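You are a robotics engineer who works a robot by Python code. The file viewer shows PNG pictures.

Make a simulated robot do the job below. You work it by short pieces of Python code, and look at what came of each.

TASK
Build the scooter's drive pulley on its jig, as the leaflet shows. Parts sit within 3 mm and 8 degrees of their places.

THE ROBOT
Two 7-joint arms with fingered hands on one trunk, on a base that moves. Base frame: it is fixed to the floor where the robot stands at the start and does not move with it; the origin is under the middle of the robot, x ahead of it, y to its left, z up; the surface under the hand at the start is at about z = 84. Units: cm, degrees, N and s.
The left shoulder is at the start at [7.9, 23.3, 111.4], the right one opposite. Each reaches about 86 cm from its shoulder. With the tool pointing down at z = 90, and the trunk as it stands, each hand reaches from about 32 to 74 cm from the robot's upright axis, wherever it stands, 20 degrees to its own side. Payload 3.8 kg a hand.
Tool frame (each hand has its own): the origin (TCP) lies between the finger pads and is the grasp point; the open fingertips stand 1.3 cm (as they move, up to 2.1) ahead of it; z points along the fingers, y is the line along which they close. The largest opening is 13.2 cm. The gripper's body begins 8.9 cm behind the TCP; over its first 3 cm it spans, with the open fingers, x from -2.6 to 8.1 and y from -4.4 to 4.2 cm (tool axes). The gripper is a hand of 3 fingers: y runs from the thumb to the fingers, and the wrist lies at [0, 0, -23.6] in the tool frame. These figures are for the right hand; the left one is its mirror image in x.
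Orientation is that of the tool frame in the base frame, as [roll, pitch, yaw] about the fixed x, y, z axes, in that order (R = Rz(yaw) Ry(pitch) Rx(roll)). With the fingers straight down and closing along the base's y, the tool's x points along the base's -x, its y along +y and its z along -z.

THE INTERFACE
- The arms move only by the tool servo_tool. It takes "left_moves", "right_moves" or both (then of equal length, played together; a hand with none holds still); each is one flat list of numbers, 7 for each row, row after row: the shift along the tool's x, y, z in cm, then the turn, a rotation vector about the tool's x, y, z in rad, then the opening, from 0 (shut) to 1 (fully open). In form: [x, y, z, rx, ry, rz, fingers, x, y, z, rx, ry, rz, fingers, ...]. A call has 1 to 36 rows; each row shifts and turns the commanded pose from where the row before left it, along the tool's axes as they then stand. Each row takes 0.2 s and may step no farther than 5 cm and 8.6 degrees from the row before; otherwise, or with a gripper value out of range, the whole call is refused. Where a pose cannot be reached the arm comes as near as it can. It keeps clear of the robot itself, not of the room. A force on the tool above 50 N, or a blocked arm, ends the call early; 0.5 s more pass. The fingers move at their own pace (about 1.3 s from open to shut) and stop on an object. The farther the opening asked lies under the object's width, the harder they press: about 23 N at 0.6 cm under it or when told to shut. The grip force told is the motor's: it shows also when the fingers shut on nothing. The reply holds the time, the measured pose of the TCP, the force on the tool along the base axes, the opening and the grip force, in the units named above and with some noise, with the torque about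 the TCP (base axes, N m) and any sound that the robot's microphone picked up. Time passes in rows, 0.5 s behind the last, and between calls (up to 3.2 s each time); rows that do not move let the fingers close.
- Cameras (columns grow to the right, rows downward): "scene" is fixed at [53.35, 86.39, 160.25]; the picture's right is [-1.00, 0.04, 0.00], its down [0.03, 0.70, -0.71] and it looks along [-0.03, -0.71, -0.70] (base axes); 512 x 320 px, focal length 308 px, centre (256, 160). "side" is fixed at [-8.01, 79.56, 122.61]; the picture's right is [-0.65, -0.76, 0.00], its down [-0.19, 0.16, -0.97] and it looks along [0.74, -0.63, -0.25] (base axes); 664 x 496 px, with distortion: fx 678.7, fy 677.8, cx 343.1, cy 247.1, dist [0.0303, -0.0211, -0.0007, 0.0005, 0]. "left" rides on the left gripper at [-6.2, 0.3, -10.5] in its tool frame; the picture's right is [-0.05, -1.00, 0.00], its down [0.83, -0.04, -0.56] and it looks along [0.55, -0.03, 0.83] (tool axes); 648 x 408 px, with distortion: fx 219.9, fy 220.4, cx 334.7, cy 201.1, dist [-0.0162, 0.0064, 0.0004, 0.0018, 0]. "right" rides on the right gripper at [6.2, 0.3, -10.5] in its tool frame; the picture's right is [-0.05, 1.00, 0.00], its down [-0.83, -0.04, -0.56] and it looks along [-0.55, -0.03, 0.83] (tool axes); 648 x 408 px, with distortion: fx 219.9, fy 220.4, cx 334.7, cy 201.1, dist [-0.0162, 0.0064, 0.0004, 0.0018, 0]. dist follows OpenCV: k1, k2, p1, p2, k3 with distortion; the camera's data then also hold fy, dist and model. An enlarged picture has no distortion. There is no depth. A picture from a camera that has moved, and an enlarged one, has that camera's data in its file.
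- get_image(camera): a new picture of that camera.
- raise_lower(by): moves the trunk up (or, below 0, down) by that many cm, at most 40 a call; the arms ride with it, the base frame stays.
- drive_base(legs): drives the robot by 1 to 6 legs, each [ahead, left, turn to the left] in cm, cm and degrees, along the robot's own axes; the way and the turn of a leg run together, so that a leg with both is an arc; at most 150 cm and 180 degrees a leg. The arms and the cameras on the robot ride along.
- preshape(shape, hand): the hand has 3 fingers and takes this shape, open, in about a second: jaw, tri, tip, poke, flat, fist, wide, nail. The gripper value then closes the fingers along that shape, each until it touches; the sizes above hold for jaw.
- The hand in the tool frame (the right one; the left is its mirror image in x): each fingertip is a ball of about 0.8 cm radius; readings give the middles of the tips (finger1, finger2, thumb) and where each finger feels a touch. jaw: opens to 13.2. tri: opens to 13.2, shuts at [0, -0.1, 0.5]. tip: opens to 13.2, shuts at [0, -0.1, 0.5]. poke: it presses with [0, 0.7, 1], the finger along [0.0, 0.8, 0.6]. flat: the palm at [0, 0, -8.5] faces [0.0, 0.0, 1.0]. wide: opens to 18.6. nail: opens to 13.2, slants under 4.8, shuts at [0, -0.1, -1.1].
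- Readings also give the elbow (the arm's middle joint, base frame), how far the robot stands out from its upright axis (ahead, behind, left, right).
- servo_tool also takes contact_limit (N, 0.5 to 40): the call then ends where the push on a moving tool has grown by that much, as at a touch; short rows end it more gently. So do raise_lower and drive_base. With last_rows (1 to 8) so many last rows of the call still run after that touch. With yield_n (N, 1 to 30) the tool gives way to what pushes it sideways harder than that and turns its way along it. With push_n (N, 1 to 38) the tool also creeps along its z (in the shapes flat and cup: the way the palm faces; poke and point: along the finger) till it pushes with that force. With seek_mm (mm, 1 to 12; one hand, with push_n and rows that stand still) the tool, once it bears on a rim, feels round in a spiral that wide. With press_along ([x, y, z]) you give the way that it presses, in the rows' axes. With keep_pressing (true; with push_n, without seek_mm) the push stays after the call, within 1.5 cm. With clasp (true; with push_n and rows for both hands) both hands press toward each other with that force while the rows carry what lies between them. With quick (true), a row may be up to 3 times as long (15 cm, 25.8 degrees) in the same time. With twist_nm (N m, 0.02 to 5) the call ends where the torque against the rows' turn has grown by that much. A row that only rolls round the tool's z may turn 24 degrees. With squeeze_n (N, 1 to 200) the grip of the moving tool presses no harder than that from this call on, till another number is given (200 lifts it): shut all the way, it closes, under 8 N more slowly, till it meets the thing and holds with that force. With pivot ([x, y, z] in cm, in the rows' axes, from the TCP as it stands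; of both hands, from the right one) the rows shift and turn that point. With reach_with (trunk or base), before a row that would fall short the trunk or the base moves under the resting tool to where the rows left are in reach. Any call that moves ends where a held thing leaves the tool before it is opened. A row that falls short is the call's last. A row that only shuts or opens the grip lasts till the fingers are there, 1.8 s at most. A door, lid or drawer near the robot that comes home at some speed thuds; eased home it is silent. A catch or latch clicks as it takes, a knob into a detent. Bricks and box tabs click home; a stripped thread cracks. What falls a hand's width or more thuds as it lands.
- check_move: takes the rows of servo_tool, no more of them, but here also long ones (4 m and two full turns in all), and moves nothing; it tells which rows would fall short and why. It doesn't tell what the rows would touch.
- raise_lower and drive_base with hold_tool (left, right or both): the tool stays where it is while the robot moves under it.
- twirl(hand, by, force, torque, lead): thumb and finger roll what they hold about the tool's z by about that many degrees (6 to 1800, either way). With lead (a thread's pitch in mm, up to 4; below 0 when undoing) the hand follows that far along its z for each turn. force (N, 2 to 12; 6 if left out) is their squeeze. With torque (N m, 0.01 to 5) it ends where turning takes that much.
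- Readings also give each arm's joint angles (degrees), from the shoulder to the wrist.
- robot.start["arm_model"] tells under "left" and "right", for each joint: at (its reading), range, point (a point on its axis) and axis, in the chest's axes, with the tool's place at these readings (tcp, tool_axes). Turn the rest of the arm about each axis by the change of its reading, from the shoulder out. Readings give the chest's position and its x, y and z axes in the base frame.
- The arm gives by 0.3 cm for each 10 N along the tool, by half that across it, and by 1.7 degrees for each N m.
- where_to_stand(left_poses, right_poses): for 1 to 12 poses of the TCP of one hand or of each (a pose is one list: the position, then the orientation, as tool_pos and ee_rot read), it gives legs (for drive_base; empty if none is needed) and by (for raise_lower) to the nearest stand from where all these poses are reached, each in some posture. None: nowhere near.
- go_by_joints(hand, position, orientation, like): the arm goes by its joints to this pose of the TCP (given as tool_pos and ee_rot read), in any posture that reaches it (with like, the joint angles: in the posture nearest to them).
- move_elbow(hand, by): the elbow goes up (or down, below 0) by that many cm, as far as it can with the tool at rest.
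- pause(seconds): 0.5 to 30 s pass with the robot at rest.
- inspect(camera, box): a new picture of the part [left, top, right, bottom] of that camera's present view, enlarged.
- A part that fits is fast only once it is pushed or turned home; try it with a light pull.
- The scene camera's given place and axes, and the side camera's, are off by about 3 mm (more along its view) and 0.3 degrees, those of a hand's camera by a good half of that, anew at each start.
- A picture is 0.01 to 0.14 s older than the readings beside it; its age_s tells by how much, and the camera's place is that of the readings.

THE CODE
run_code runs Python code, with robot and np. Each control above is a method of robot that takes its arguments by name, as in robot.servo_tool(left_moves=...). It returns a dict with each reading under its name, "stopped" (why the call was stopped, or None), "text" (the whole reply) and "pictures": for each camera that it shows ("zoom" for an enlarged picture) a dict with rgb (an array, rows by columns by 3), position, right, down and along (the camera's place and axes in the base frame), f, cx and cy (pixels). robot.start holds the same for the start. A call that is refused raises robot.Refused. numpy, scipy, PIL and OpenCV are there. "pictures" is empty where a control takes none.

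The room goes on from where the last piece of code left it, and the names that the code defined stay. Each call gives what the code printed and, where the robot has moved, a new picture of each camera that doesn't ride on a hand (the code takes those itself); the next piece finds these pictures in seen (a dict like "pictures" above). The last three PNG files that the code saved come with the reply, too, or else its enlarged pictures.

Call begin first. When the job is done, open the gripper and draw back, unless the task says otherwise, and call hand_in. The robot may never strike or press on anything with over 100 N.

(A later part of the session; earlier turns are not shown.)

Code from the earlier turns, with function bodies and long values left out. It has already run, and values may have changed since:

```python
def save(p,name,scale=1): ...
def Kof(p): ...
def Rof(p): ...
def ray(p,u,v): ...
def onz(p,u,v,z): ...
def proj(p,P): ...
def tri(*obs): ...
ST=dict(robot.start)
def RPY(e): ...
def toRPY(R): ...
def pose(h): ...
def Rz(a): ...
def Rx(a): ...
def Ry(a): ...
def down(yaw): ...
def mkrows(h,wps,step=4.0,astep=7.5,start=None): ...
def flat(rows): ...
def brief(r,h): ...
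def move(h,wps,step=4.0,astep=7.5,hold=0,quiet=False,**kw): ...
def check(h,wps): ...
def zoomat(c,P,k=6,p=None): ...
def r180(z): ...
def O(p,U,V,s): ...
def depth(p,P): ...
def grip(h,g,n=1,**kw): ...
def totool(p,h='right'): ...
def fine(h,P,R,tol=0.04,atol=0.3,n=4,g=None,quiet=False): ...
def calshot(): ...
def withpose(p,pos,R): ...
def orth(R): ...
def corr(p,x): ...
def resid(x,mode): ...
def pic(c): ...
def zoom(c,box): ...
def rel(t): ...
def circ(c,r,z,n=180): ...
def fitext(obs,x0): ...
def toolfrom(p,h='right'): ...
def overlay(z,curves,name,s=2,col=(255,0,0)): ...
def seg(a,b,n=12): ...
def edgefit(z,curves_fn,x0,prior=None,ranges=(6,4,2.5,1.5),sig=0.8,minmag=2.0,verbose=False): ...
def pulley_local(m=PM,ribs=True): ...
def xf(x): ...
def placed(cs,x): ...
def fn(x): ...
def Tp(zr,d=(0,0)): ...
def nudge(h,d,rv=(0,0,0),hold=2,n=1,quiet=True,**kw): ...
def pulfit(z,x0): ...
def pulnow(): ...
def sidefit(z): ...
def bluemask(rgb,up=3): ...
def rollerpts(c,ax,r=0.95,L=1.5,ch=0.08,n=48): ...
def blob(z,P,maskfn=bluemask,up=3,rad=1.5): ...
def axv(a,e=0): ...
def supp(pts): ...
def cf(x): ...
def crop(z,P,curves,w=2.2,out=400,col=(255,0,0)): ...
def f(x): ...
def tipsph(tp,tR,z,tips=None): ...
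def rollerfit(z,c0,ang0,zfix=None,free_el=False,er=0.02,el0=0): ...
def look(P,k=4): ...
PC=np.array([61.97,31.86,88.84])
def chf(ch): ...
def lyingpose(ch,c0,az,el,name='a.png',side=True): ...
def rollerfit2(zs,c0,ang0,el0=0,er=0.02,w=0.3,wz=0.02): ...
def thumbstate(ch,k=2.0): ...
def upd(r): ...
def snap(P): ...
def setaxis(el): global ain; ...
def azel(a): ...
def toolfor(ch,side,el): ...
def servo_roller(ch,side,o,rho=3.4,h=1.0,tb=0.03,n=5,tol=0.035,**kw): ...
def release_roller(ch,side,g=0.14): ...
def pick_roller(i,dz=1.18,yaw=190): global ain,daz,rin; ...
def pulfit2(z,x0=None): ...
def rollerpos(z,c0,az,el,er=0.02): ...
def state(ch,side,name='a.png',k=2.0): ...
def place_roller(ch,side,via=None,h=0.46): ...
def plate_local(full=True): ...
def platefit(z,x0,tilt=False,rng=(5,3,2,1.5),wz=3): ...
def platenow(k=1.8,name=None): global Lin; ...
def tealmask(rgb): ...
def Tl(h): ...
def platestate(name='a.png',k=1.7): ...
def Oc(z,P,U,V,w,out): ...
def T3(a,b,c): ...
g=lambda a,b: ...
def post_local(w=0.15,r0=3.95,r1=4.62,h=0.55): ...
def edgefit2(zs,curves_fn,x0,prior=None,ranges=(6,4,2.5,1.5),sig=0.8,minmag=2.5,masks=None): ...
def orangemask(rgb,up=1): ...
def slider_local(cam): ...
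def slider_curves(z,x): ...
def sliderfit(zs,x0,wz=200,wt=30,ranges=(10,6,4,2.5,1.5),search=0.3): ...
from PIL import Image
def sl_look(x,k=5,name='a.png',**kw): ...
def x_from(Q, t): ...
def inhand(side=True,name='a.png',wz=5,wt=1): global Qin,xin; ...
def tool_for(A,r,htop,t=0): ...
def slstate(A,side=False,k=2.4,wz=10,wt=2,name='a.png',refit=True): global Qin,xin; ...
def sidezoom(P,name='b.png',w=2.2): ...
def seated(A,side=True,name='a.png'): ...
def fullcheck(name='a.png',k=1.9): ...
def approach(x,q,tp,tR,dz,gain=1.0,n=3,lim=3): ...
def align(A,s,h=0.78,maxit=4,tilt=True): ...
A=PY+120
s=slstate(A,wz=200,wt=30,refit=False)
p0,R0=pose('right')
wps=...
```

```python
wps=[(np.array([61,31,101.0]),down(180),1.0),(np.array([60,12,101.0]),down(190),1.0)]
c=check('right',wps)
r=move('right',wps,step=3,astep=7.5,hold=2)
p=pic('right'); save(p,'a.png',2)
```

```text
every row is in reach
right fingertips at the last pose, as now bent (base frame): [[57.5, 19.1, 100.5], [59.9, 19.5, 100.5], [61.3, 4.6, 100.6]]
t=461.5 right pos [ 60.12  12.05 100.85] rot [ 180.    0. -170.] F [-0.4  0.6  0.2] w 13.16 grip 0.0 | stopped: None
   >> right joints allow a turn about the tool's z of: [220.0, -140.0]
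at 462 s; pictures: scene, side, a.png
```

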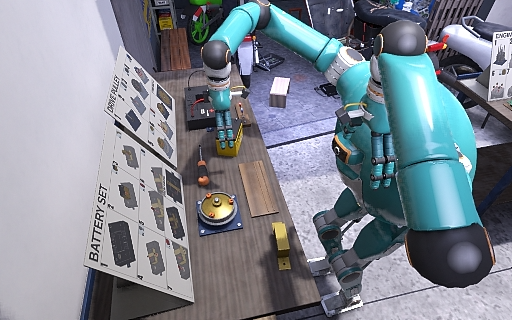

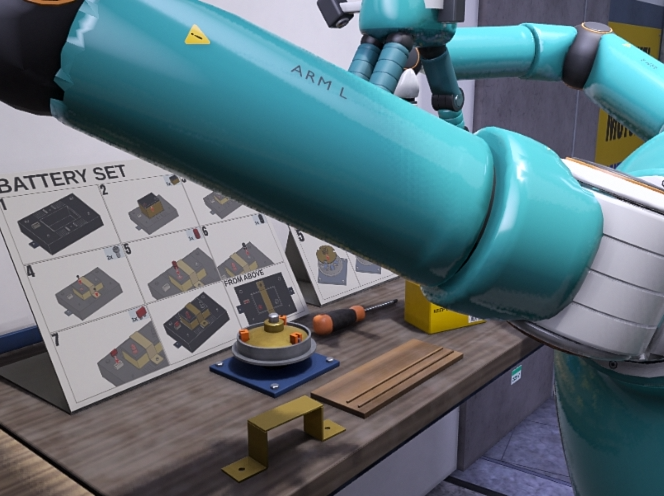

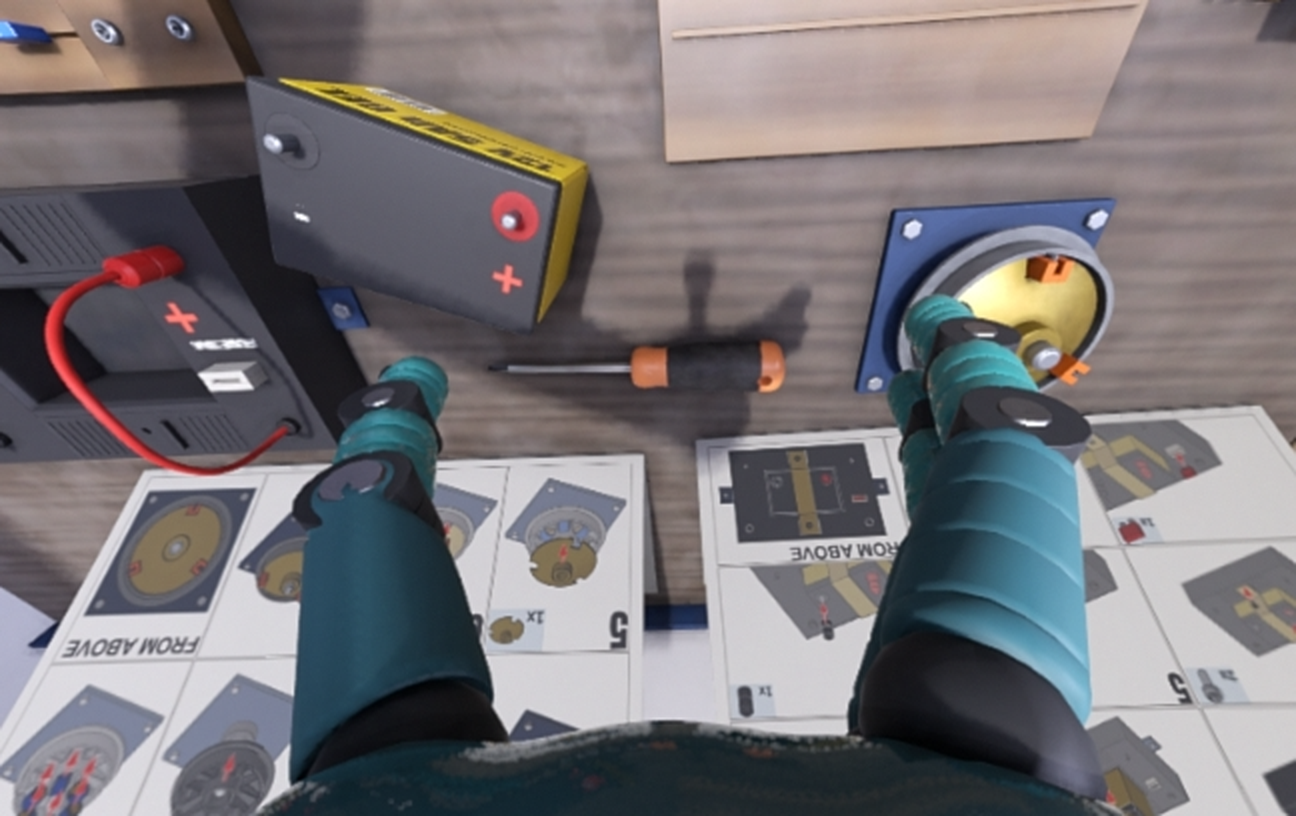

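```python
r=move('right',[(np.array([60,12,101.5]),down(148),1.0)],step=3,astep=7.5,hold=2)
p=pic('right'); save(p,'a.png',2)
z=zoom('right',[230,215,446,351]); Image.fromarray(z['rgb'][::-1,::-1]).resize((1296,816),Image.BICUBIC).save('b.png')
```

```text
t=463.2 right pos [ 59.88  12.07 101.66] rot [-179.9    0.5  148.2] F [-0.7  0.5  0.2] w 13.16 grip 0.1 | stopped: None
   >> right joints allow a turn about the tool's z of: [180.0, -190.0]
at 463 s; pictures: scene, side, a.png, b.png
```

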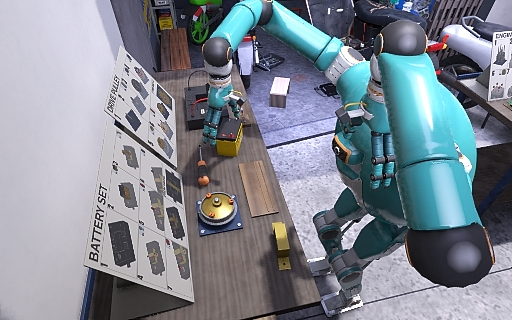

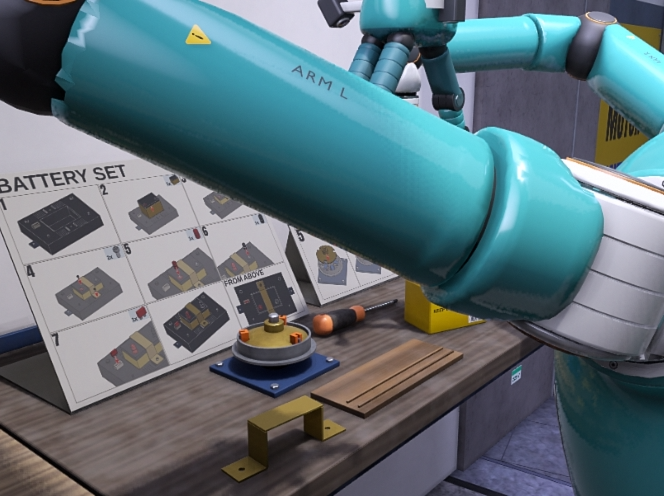

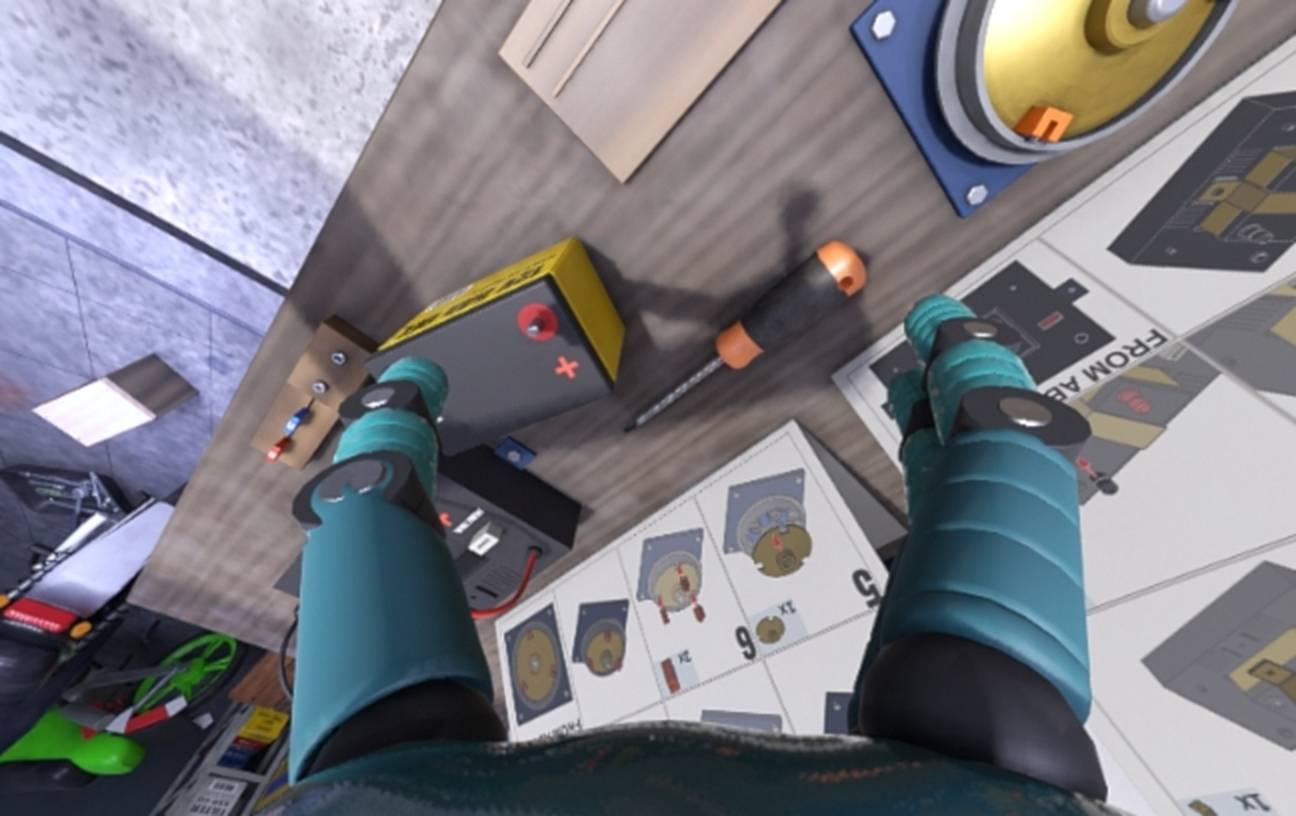

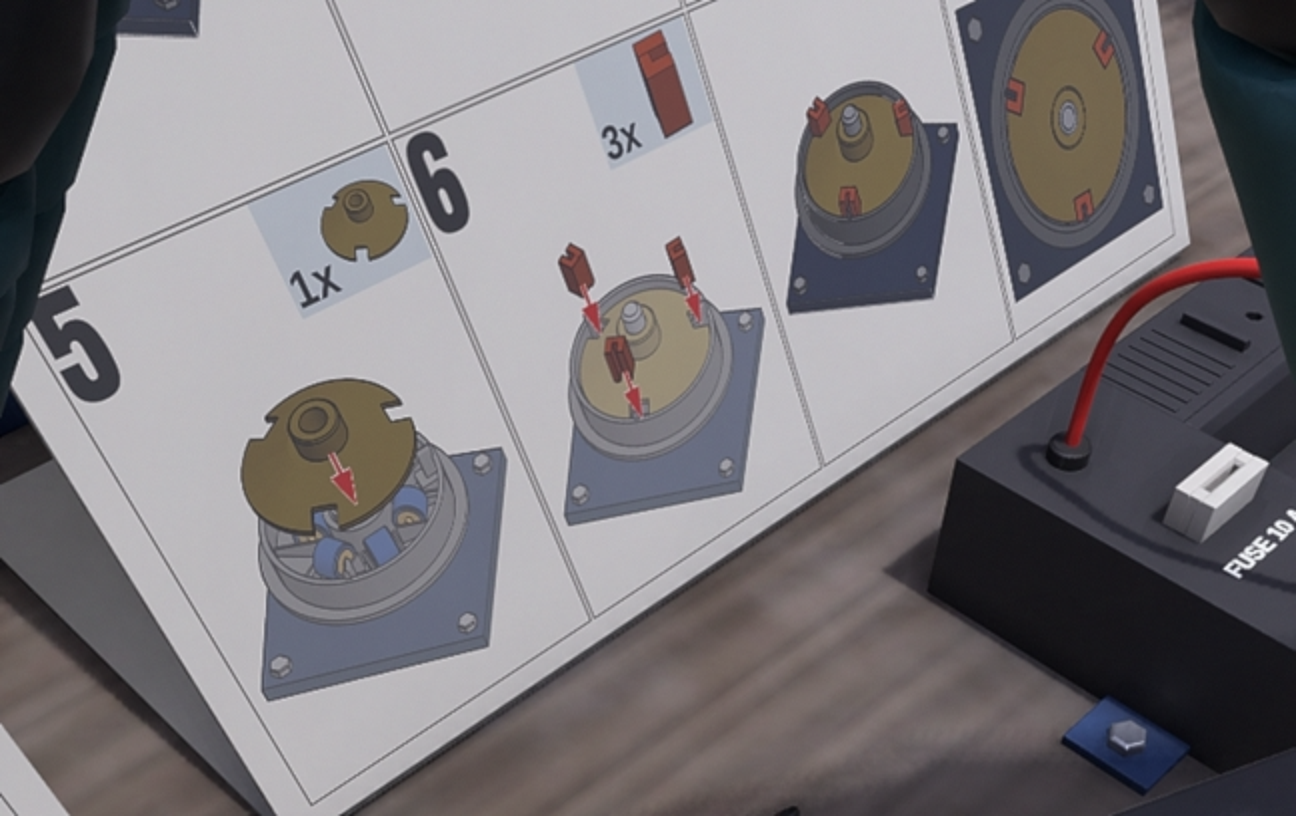

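```python
z=zoom('right',[250,285,358,353]); Image.fromarray(z['rgb'][::-1,::-1]).resize((1296,816),Image.BICUBIC).save('a.png')
wps=[(np.array([56,12,106.0]),down(170),1.0),(np.array([46,4,108.0]),down(185),1.0)]
c=check('right',wps)
if 'every row is in reach' in c['text']:
    r=move('right',wps,step=3,astep=7.5,hold=2)
r=upd(robot.pause(seconds=3))
print({k:ST.get(k) for k in ('right_touch','left_touch','right_mean force','right_width','left_width')})
zs=sidezoom(PC+[0,0,-0.5],'b.png',w=6.3)
z=zoomat('scene',PC,k=6); save(z,'c.png',2)
```

```text
every row is in reach
right fingertips at the last pose, as now bent (base frame): [[44.1, 11.2, 107.5], [46.5, 11.4, 107.5], [46.6, -3.6, 107.5]]
t=465.4 right pos [ 45.96   3.83 108.  ] rot [ 179.7    0.2 -175. ] F [ 1.  -1.   0.1] w 13.16 grip 0.0 | stopped: None
   >> right joints allow a turn about the tool's z of: [190.0, -160.0]
{'right_touch': None, 'left_touch': None, 'right_mean force': [0.0, -0.03, -0.08], 'right_width': 13.16, 'left_width': 13.19}
at 468 s; pictures: scene, side, a.png, b.png, c.png
```

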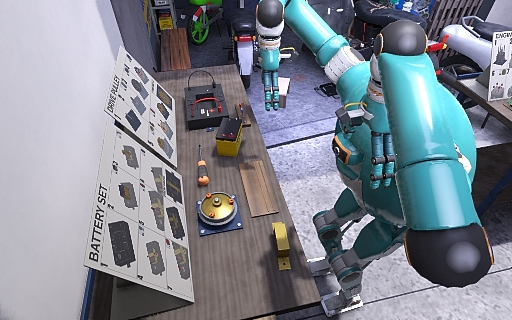

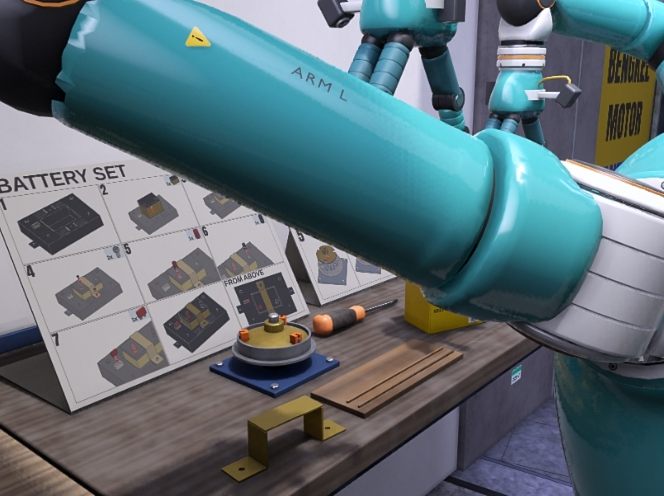

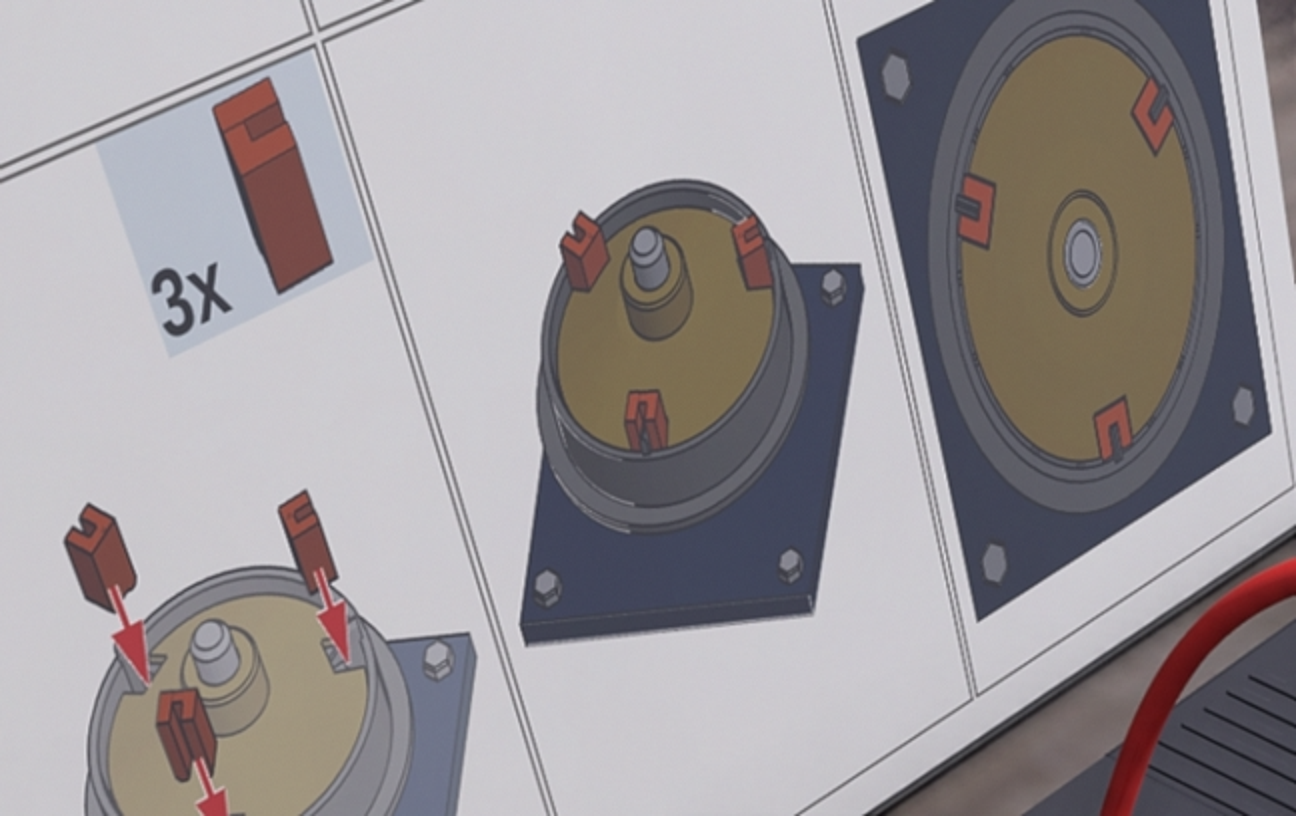

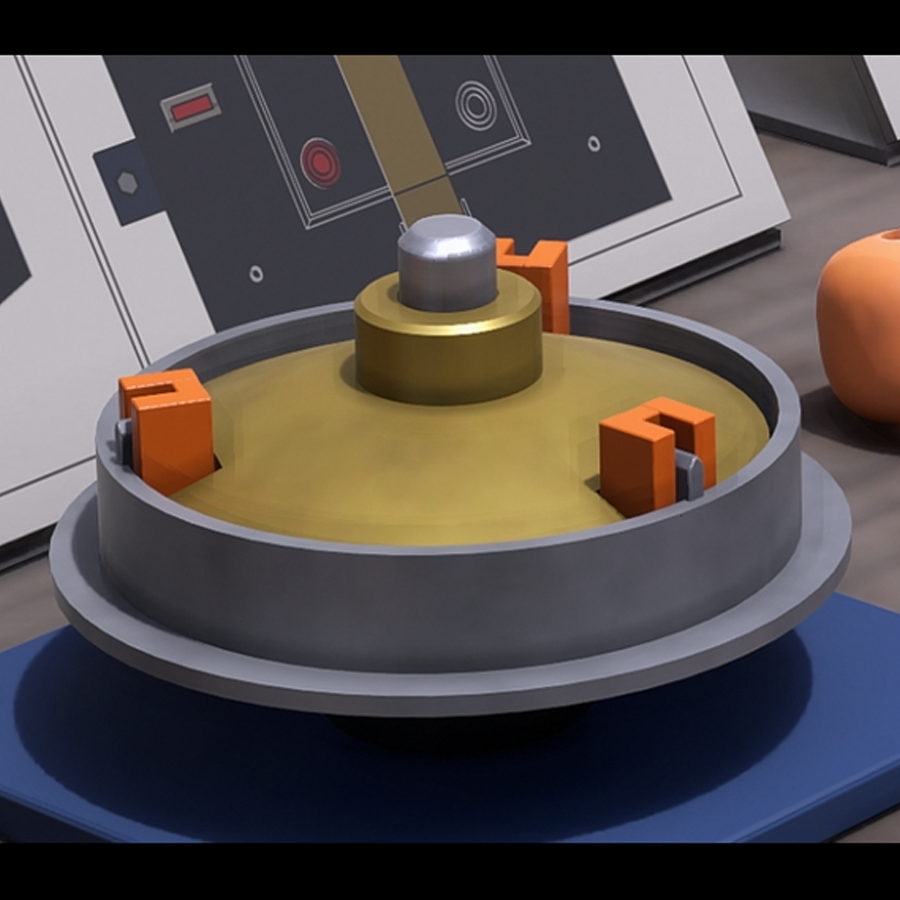

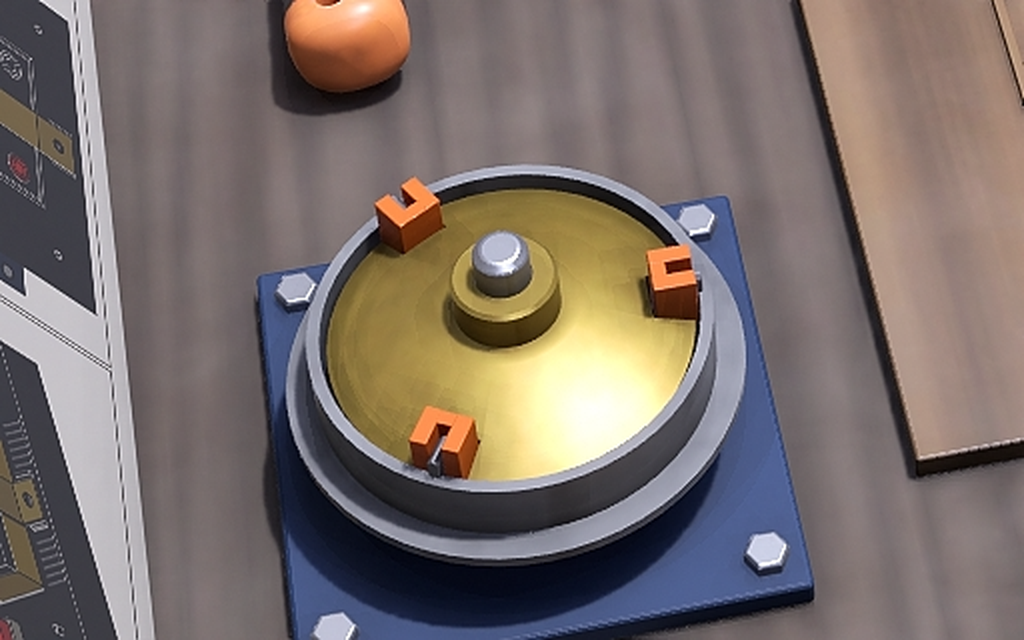

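Request:
hand_in()

```text
Handed in.
```

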